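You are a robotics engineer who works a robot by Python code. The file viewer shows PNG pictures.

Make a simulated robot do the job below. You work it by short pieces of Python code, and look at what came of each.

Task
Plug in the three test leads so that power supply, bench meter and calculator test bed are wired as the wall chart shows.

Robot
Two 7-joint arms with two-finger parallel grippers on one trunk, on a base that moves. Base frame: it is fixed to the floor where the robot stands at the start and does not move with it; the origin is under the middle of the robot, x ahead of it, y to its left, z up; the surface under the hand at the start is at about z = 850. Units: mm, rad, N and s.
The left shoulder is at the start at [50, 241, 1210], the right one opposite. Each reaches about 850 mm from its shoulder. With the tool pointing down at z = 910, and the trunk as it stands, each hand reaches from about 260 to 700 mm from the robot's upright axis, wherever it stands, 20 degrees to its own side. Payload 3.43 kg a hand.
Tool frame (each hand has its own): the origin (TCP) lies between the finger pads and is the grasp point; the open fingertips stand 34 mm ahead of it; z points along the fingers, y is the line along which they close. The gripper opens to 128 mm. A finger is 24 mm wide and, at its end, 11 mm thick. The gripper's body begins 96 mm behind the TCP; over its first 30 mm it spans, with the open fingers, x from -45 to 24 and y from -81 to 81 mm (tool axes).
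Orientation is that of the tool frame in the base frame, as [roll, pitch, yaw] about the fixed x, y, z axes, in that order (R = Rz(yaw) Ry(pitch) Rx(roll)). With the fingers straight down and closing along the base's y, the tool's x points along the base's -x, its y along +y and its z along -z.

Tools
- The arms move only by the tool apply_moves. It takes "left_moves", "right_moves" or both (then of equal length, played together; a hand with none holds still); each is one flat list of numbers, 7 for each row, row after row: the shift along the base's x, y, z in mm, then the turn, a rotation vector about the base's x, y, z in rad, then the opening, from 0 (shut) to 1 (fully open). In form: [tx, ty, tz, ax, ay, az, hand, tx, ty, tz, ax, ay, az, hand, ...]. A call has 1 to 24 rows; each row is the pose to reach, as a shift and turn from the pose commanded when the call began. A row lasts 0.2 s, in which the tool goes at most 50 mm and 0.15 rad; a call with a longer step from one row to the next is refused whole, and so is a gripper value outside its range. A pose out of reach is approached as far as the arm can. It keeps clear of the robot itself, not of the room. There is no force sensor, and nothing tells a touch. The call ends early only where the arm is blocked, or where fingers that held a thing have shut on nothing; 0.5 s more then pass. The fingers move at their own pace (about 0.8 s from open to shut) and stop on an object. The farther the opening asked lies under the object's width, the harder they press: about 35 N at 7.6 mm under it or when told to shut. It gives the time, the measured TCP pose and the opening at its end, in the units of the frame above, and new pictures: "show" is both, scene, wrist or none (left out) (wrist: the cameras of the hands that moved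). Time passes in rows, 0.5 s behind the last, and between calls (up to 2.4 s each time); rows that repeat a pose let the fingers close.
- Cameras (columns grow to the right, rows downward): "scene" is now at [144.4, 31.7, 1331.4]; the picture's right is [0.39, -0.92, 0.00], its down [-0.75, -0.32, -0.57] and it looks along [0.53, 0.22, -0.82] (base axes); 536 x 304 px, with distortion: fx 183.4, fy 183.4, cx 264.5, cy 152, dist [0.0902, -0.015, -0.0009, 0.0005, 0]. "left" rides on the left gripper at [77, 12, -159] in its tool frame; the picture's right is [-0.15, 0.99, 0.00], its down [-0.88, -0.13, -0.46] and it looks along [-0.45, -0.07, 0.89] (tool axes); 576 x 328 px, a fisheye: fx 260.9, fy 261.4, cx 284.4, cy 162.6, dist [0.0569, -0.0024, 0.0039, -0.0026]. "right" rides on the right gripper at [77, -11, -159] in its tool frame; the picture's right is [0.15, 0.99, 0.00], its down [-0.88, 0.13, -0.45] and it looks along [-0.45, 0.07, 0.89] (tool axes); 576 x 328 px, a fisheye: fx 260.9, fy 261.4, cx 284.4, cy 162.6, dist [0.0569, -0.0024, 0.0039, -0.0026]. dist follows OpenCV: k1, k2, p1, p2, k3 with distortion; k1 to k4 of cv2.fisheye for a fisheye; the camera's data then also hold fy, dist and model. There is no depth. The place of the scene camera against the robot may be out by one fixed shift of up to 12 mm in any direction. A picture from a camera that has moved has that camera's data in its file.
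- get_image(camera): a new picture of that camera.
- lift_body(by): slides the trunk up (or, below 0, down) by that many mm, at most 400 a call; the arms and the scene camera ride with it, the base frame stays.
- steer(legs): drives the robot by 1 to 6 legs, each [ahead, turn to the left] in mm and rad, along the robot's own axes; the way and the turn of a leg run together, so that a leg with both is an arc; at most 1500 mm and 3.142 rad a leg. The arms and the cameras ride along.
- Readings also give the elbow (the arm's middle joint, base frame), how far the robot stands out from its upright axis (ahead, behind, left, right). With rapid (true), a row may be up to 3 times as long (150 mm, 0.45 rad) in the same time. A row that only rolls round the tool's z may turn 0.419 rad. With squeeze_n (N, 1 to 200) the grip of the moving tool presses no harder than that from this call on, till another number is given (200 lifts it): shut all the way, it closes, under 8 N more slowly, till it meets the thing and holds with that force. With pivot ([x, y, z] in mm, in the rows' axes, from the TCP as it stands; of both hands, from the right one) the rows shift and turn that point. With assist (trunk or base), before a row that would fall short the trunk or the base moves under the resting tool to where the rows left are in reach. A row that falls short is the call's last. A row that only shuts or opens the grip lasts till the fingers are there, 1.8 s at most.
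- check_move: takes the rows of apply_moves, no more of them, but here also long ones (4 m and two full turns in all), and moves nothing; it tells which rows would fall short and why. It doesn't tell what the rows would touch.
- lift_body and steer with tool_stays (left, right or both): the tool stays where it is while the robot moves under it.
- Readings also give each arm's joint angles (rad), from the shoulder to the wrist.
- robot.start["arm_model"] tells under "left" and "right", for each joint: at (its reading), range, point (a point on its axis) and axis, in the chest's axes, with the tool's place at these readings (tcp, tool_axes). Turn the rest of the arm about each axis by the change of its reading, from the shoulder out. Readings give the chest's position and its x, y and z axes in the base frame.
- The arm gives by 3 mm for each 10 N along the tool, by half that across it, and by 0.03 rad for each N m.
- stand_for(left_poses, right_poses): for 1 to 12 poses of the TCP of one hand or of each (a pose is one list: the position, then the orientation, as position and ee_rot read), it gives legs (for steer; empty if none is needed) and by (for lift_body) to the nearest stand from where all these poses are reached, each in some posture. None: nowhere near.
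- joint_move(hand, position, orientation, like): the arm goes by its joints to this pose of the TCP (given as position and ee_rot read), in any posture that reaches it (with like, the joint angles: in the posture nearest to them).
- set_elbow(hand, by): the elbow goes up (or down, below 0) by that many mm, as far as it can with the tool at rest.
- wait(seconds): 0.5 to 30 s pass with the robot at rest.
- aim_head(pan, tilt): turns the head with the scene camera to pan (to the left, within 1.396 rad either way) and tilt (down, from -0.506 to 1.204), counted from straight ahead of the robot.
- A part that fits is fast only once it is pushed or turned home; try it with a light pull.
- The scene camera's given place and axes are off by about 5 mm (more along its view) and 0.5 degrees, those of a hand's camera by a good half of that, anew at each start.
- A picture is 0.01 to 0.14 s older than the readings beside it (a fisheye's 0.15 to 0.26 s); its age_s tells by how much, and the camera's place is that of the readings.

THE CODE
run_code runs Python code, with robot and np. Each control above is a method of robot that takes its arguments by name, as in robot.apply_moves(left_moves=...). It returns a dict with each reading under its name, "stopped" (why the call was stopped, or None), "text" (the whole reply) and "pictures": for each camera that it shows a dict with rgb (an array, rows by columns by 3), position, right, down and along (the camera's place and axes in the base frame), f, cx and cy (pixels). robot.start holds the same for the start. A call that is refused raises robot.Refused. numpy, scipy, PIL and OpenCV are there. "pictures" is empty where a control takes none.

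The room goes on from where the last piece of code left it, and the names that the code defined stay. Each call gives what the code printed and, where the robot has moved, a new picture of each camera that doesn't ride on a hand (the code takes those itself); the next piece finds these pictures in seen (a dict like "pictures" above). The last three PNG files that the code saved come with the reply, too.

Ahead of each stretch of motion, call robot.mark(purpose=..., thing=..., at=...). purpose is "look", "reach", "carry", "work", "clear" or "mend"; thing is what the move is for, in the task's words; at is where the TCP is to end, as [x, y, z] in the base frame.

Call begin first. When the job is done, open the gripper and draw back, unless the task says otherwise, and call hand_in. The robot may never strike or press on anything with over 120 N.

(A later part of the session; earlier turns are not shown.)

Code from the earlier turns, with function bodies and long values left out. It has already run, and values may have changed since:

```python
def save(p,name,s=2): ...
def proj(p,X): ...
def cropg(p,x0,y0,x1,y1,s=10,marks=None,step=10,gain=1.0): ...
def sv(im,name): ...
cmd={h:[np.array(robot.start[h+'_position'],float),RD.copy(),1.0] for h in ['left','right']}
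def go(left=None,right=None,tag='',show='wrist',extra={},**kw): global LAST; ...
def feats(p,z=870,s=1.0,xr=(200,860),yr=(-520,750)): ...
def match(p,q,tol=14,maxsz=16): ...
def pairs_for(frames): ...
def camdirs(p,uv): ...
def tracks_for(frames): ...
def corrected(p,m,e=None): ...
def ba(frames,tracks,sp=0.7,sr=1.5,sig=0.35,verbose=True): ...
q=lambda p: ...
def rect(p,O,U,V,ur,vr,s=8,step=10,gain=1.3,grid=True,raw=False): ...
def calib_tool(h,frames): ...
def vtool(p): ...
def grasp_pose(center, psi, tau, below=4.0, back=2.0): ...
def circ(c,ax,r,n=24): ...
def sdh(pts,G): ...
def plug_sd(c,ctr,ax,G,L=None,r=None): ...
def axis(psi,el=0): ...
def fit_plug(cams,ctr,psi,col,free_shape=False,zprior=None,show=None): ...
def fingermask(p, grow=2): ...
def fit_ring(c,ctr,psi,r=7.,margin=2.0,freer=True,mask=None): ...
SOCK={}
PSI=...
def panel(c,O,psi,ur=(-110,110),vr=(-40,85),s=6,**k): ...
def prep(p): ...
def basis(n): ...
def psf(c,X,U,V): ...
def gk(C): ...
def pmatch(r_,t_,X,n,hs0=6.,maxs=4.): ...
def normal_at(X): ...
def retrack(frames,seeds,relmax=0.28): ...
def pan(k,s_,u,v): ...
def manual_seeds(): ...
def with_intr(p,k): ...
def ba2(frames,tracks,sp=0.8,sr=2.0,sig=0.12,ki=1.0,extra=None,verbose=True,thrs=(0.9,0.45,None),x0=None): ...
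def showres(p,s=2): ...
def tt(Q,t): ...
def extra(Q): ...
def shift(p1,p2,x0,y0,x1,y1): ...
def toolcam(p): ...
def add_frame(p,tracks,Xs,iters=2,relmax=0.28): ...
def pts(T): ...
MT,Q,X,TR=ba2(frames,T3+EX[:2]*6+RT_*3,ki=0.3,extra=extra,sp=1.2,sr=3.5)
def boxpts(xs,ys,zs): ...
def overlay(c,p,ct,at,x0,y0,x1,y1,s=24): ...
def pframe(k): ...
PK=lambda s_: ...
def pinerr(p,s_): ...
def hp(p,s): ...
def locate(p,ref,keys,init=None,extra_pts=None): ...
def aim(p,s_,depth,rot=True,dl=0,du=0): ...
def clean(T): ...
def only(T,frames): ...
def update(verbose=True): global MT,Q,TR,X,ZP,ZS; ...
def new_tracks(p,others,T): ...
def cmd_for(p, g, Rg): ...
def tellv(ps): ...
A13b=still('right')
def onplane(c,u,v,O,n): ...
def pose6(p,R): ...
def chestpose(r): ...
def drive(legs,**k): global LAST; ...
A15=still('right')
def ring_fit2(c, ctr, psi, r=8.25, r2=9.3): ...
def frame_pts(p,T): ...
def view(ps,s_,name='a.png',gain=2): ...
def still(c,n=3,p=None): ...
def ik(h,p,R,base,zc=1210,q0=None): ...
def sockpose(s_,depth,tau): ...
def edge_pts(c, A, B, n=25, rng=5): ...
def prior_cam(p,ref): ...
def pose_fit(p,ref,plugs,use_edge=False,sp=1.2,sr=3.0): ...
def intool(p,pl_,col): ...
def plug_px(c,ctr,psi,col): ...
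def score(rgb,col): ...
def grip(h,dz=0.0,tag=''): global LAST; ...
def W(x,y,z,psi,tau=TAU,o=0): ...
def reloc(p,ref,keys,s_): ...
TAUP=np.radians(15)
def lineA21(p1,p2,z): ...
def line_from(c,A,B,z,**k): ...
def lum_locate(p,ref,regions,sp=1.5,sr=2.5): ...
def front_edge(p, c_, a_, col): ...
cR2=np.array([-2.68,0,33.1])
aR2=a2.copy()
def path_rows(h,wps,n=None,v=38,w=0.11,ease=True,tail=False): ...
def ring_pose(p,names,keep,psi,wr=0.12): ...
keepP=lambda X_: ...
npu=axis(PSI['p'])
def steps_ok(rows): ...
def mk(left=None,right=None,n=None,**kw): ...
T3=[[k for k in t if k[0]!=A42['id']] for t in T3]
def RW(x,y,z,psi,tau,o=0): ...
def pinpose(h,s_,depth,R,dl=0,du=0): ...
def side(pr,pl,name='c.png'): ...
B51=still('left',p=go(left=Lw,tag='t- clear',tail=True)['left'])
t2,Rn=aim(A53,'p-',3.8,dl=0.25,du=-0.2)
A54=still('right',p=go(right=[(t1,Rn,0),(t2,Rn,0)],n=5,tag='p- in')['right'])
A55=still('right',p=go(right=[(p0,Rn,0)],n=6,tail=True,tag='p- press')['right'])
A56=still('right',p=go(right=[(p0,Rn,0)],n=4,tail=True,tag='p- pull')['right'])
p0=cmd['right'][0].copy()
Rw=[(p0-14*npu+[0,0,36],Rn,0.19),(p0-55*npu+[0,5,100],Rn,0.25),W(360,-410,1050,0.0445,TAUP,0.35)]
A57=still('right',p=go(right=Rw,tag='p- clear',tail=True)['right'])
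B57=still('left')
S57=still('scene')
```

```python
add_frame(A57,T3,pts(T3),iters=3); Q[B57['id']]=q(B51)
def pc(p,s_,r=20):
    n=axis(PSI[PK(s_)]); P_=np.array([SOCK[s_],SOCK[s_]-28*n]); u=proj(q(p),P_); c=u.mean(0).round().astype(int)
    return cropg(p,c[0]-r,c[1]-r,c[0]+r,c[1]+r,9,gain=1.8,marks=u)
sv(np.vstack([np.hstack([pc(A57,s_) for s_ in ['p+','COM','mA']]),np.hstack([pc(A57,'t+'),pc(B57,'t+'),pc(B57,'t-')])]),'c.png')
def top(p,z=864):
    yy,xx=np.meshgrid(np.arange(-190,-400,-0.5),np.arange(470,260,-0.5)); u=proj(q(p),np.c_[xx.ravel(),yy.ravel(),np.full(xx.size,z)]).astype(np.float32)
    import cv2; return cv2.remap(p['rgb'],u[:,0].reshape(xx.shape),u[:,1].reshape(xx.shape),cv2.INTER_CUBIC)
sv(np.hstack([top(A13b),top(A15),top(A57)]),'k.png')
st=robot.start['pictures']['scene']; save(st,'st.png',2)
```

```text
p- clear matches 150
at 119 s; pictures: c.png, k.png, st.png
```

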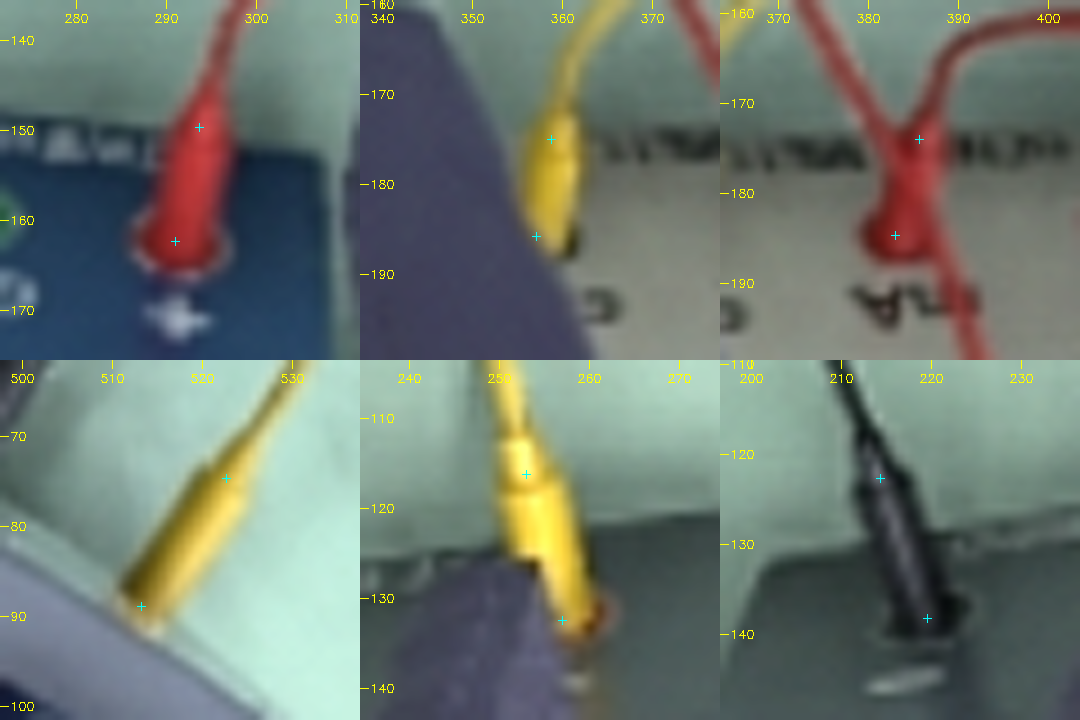

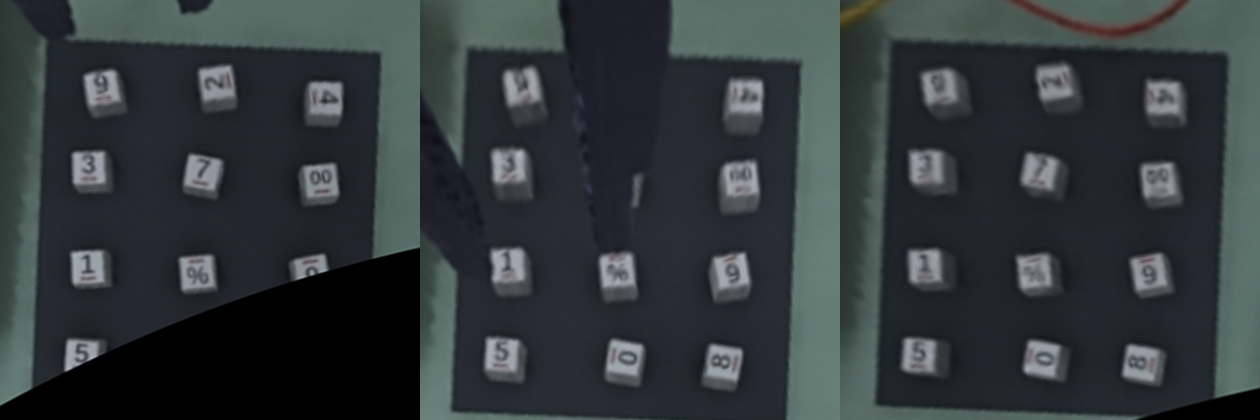

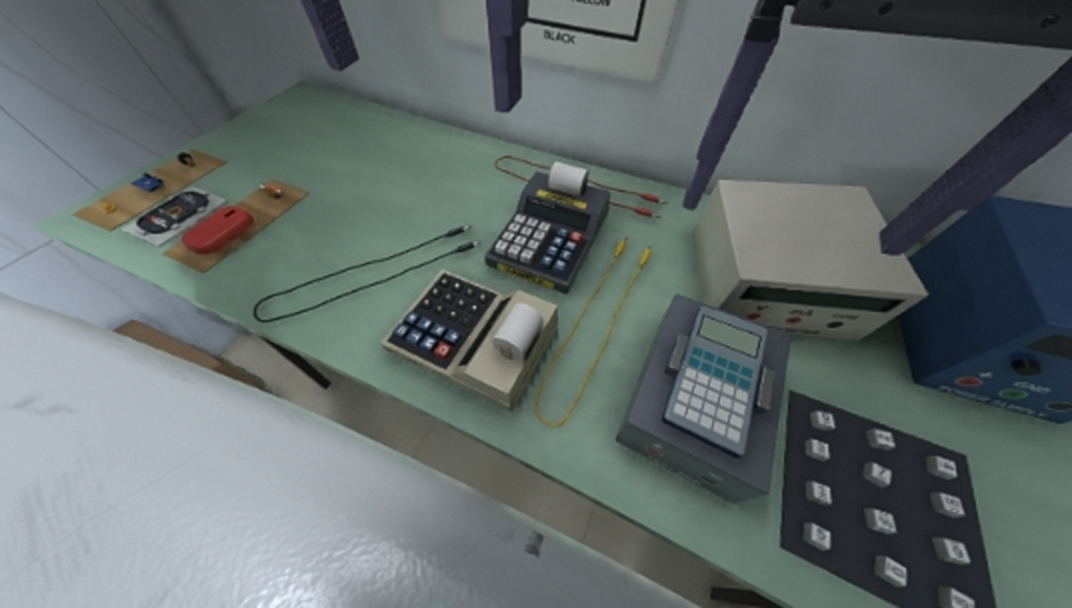

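Request:
hand_in()

```text
Handed in.
```

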